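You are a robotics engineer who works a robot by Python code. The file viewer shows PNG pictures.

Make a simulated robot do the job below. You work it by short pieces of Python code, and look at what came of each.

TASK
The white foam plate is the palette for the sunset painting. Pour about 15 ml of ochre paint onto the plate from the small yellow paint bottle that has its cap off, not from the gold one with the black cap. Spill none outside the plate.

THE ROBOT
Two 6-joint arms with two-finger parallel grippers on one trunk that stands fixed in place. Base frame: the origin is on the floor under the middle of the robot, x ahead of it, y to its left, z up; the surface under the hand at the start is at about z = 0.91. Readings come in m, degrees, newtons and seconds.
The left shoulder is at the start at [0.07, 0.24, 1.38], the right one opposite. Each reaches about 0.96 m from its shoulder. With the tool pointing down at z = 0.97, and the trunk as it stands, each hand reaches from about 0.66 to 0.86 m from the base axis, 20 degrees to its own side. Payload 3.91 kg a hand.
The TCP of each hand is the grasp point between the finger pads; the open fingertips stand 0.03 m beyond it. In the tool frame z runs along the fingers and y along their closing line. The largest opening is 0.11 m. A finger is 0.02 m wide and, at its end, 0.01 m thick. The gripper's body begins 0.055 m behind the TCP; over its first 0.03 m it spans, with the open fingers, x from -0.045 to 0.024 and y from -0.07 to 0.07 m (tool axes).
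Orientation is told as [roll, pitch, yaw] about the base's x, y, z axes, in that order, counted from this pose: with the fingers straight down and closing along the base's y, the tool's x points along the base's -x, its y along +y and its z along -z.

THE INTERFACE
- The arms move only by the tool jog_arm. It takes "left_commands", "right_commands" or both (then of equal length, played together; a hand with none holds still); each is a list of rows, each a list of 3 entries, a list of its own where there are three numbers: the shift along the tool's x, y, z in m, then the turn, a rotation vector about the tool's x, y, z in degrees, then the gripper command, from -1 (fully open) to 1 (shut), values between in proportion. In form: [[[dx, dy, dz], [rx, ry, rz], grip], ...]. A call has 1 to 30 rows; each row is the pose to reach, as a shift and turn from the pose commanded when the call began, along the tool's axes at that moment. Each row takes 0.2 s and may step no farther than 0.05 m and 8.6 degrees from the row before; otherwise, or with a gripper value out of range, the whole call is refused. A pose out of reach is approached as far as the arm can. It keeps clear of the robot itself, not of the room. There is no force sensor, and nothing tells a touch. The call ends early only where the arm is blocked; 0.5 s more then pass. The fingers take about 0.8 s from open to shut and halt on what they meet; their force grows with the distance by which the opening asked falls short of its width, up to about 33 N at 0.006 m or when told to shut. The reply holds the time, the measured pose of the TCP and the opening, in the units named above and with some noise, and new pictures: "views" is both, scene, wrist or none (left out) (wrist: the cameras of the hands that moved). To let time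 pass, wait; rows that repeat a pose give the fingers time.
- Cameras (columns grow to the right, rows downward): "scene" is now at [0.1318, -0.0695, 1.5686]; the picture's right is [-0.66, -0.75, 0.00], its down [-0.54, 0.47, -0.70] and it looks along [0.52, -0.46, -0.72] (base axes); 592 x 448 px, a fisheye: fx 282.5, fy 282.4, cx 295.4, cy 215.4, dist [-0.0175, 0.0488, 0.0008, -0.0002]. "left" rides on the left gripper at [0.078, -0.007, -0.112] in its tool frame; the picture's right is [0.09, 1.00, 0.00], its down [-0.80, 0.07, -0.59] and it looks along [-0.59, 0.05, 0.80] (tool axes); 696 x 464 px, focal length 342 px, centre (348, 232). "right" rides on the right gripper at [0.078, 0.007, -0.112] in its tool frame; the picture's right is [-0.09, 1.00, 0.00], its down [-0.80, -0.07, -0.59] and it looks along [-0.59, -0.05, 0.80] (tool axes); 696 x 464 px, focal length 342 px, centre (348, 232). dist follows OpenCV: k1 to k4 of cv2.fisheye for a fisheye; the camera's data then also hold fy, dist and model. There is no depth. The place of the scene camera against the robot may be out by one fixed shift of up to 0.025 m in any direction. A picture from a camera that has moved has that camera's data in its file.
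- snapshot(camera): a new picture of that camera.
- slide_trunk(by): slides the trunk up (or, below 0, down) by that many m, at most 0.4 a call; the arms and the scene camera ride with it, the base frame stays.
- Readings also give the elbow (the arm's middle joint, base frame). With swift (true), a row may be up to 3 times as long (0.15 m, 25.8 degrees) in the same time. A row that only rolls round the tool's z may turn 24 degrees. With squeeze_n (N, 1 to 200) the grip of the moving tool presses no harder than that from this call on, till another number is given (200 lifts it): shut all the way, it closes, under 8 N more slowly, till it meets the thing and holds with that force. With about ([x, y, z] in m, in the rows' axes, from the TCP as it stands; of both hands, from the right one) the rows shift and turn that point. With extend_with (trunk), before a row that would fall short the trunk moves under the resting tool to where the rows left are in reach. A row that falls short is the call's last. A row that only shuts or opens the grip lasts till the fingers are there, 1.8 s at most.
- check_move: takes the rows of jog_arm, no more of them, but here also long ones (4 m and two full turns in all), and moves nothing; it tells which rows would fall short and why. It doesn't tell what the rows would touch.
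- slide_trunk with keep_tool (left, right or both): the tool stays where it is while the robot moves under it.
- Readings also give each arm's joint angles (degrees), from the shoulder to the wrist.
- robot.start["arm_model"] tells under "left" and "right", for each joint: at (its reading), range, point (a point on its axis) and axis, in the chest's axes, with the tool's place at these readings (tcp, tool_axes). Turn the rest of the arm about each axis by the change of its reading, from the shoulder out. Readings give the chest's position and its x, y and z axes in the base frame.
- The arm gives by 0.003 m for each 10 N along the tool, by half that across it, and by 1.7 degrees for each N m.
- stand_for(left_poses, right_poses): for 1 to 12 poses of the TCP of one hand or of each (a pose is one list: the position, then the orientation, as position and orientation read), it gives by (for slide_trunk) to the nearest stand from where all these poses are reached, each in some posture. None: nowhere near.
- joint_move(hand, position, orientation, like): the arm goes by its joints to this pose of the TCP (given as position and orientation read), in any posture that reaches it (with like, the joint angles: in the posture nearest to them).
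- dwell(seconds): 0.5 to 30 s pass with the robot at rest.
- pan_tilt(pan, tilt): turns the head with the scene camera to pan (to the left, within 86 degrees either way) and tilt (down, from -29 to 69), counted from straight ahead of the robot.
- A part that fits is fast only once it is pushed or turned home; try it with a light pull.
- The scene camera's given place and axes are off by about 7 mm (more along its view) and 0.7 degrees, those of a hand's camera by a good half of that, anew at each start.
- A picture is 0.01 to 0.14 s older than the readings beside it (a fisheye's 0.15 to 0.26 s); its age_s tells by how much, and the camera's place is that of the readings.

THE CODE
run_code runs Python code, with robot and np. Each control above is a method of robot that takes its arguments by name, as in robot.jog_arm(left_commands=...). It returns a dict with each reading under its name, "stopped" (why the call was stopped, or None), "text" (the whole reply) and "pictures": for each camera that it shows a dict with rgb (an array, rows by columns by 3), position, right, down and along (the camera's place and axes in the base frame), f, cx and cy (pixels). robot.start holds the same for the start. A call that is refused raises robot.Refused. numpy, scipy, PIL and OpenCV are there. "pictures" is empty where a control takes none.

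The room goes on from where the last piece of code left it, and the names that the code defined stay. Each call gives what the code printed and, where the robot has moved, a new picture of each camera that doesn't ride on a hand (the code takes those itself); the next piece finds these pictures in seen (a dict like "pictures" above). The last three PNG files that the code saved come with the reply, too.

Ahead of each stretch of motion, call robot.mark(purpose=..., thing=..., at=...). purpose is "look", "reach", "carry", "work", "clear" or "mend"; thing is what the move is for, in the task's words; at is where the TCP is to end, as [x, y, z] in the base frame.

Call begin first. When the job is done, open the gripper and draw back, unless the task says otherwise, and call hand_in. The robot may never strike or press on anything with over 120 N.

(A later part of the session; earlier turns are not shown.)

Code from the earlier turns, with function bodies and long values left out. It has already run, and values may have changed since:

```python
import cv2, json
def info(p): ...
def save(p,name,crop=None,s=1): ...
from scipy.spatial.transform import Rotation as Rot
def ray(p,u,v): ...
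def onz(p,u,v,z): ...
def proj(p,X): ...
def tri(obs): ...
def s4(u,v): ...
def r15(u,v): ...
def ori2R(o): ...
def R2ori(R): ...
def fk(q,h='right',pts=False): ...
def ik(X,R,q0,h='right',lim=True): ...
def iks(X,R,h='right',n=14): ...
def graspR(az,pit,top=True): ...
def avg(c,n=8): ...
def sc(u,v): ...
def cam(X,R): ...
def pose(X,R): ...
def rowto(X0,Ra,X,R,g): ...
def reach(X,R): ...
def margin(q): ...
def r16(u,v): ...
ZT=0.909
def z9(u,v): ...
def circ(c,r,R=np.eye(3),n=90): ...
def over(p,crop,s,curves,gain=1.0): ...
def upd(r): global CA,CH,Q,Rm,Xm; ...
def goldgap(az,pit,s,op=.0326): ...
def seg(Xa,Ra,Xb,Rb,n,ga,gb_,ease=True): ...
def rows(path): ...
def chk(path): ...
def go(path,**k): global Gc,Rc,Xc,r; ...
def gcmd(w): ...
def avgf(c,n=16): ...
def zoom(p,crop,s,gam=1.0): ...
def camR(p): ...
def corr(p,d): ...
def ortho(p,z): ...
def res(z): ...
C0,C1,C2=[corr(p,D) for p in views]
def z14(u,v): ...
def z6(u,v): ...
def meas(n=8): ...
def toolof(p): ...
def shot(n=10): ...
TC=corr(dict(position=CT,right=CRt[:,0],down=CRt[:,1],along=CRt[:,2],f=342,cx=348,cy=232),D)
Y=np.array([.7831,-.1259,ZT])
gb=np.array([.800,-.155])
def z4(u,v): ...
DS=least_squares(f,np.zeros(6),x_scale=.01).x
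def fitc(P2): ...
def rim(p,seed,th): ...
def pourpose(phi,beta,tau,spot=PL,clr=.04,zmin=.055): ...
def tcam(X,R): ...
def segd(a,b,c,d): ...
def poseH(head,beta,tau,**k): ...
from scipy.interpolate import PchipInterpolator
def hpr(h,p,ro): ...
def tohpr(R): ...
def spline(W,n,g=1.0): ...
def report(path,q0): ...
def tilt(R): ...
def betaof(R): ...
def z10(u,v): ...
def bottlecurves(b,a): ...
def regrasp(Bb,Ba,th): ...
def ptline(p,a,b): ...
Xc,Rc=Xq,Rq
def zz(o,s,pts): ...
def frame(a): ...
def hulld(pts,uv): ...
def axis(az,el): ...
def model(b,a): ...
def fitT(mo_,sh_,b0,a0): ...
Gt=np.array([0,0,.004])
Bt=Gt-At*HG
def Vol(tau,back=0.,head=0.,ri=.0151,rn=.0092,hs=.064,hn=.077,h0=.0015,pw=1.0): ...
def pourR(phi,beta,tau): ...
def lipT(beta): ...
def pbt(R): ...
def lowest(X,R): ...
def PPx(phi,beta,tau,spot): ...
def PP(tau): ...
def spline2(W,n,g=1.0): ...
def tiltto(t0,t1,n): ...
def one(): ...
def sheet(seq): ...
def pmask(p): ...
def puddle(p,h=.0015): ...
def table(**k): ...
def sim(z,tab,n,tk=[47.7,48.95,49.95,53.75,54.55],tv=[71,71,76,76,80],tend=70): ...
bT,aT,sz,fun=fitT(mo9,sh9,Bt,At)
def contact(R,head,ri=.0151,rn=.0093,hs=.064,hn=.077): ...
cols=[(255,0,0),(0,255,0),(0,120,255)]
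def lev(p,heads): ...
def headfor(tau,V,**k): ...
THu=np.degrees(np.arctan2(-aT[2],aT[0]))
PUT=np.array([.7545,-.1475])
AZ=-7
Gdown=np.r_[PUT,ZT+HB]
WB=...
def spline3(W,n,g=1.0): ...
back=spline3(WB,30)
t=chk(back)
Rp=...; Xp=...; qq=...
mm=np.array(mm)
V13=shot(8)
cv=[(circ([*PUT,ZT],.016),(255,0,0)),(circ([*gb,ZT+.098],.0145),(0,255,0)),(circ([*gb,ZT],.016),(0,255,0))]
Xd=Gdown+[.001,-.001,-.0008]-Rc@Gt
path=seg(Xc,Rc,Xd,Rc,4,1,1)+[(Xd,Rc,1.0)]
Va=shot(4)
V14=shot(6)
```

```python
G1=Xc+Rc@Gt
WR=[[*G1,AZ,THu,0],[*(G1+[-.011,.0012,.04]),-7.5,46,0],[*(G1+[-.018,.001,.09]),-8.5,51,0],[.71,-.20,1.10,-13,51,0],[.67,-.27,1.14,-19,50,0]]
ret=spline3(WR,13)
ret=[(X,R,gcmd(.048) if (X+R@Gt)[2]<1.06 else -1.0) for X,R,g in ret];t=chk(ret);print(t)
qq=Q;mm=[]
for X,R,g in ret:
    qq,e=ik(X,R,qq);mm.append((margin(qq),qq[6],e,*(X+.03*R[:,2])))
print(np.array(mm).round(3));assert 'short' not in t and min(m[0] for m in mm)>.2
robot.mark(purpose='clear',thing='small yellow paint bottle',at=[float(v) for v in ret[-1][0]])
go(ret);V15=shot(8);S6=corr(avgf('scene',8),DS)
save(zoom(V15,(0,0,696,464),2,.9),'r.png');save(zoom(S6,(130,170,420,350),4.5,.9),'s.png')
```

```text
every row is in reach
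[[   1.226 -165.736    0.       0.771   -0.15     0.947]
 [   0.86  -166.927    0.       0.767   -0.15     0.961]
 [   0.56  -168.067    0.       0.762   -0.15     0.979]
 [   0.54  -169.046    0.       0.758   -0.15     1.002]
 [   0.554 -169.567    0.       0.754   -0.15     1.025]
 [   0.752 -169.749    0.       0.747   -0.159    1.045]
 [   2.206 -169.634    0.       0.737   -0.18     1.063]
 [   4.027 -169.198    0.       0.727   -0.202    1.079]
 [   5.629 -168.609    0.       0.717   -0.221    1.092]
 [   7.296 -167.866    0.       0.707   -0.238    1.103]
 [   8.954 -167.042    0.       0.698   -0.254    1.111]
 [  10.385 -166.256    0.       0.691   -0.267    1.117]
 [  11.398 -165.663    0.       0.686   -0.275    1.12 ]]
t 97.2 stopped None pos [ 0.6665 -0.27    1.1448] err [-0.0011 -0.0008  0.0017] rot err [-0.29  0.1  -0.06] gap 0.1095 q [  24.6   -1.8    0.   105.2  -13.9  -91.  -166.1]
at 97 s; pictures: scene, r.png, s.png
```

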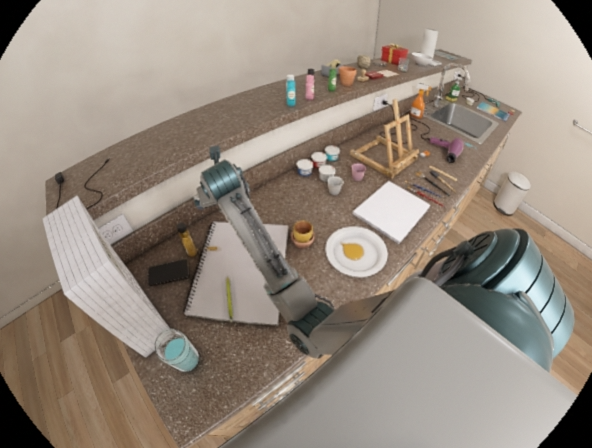

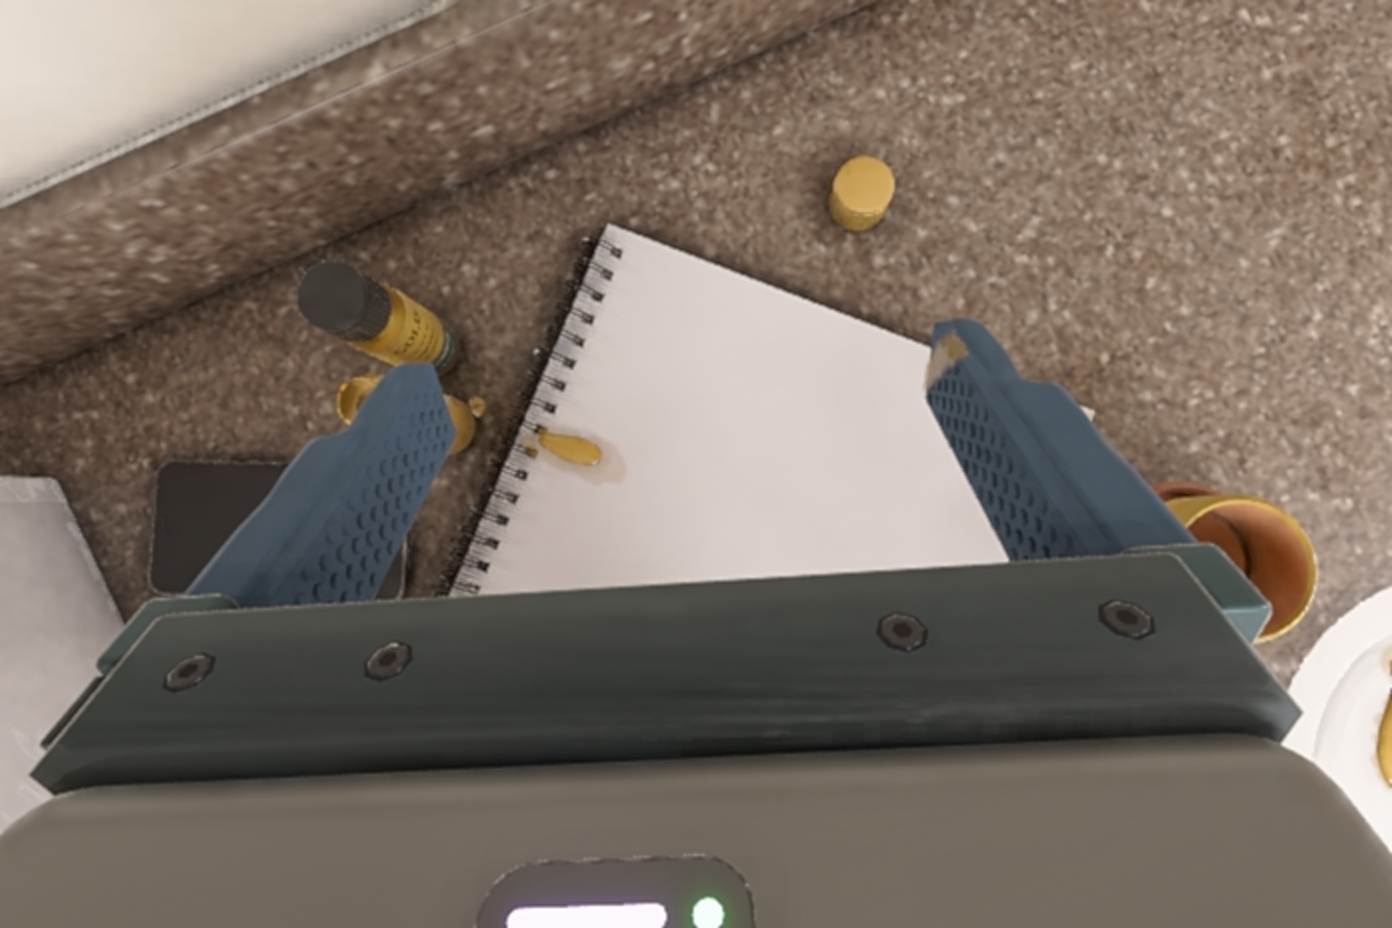

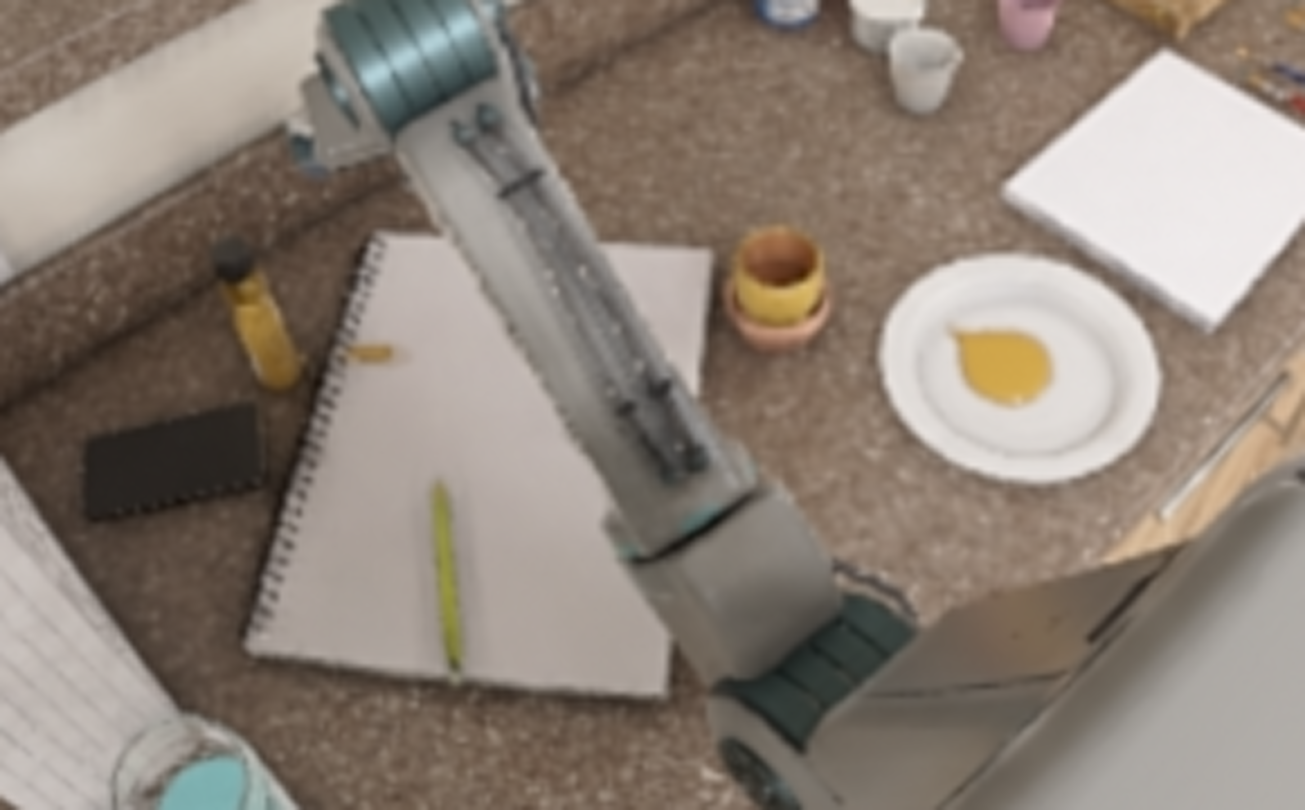

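```python
o=lambda u,v,z:onz(V15,(u+.5)/2-.5,(v+.5)/2-.5,z)
print('streak',np.linalg.norm(o(540,437,.925)-o(602,458,.925)),np.linalg.norm(o(582,438,.925)-o(574,463,.925)),'drop',np.linalg.norm(o(470,406,.91)-o(485,406,.91)))
print('gold cap',o(332,295,1.007),'bottle offset',np.linalg.norm((V14['X']+V14['R']@bT)[:2]-Y[:2]))
print('book corner',o(607,224,.923),onz(C1,*r16(647,160),.923),'cap',o(863,182,.935),onz(C1,*r16(889,97),.935))
im=cv2.resize(V13['rgb'][140:225,285:375],None,fx=7,fy=7)
q=dict(TC);q['rgb']=V13['rgb']
cv=[(circ(bT+aT*(.0015+V*1e-6/(np.pi*.0151**2)),.0151,frame(aT)),c) for V,c in zip((25,28,31),cols)]
save(over(q,(285,140,375,225),9,cv),'r.png')
```

```text
streak 0.03434799389270182 0.01354145989305439 drop 0.008332152020834753
gold cap [ 0.797  -0.1586  1.007 ] bottle offset 0.035136652516222645
book corner [ 0.8173 -0.2728  0.923 ] [ 0.8184 -0.2718  0.923 ] cap [ 0.7783 -0.3995  0.935 ] [ 0.7794 -0.3972  0.935 ]
at 97 s; pictures: r.png
```

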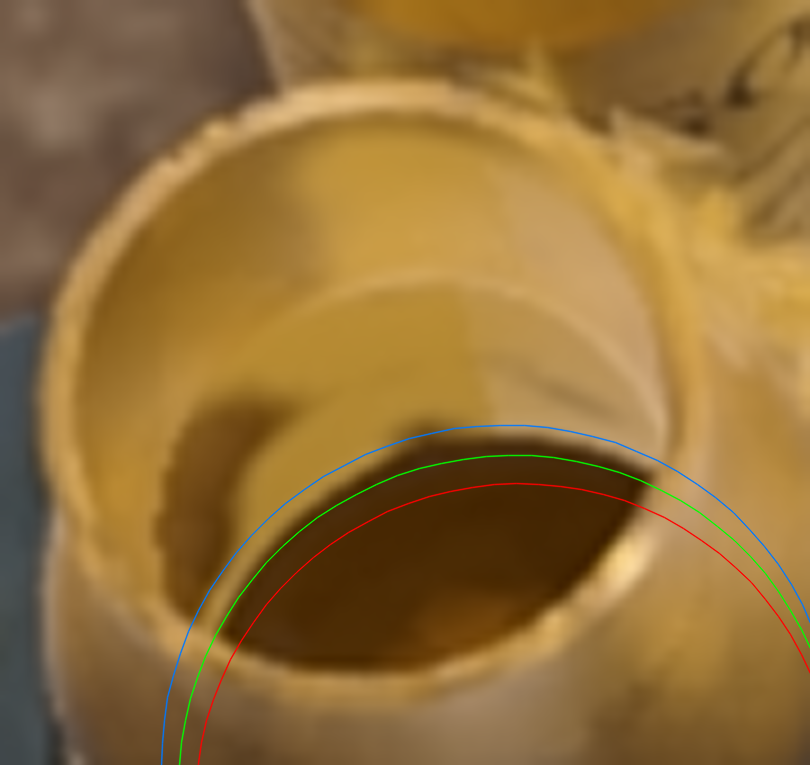

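Request:
hand_in()

```text
Handed in.
```

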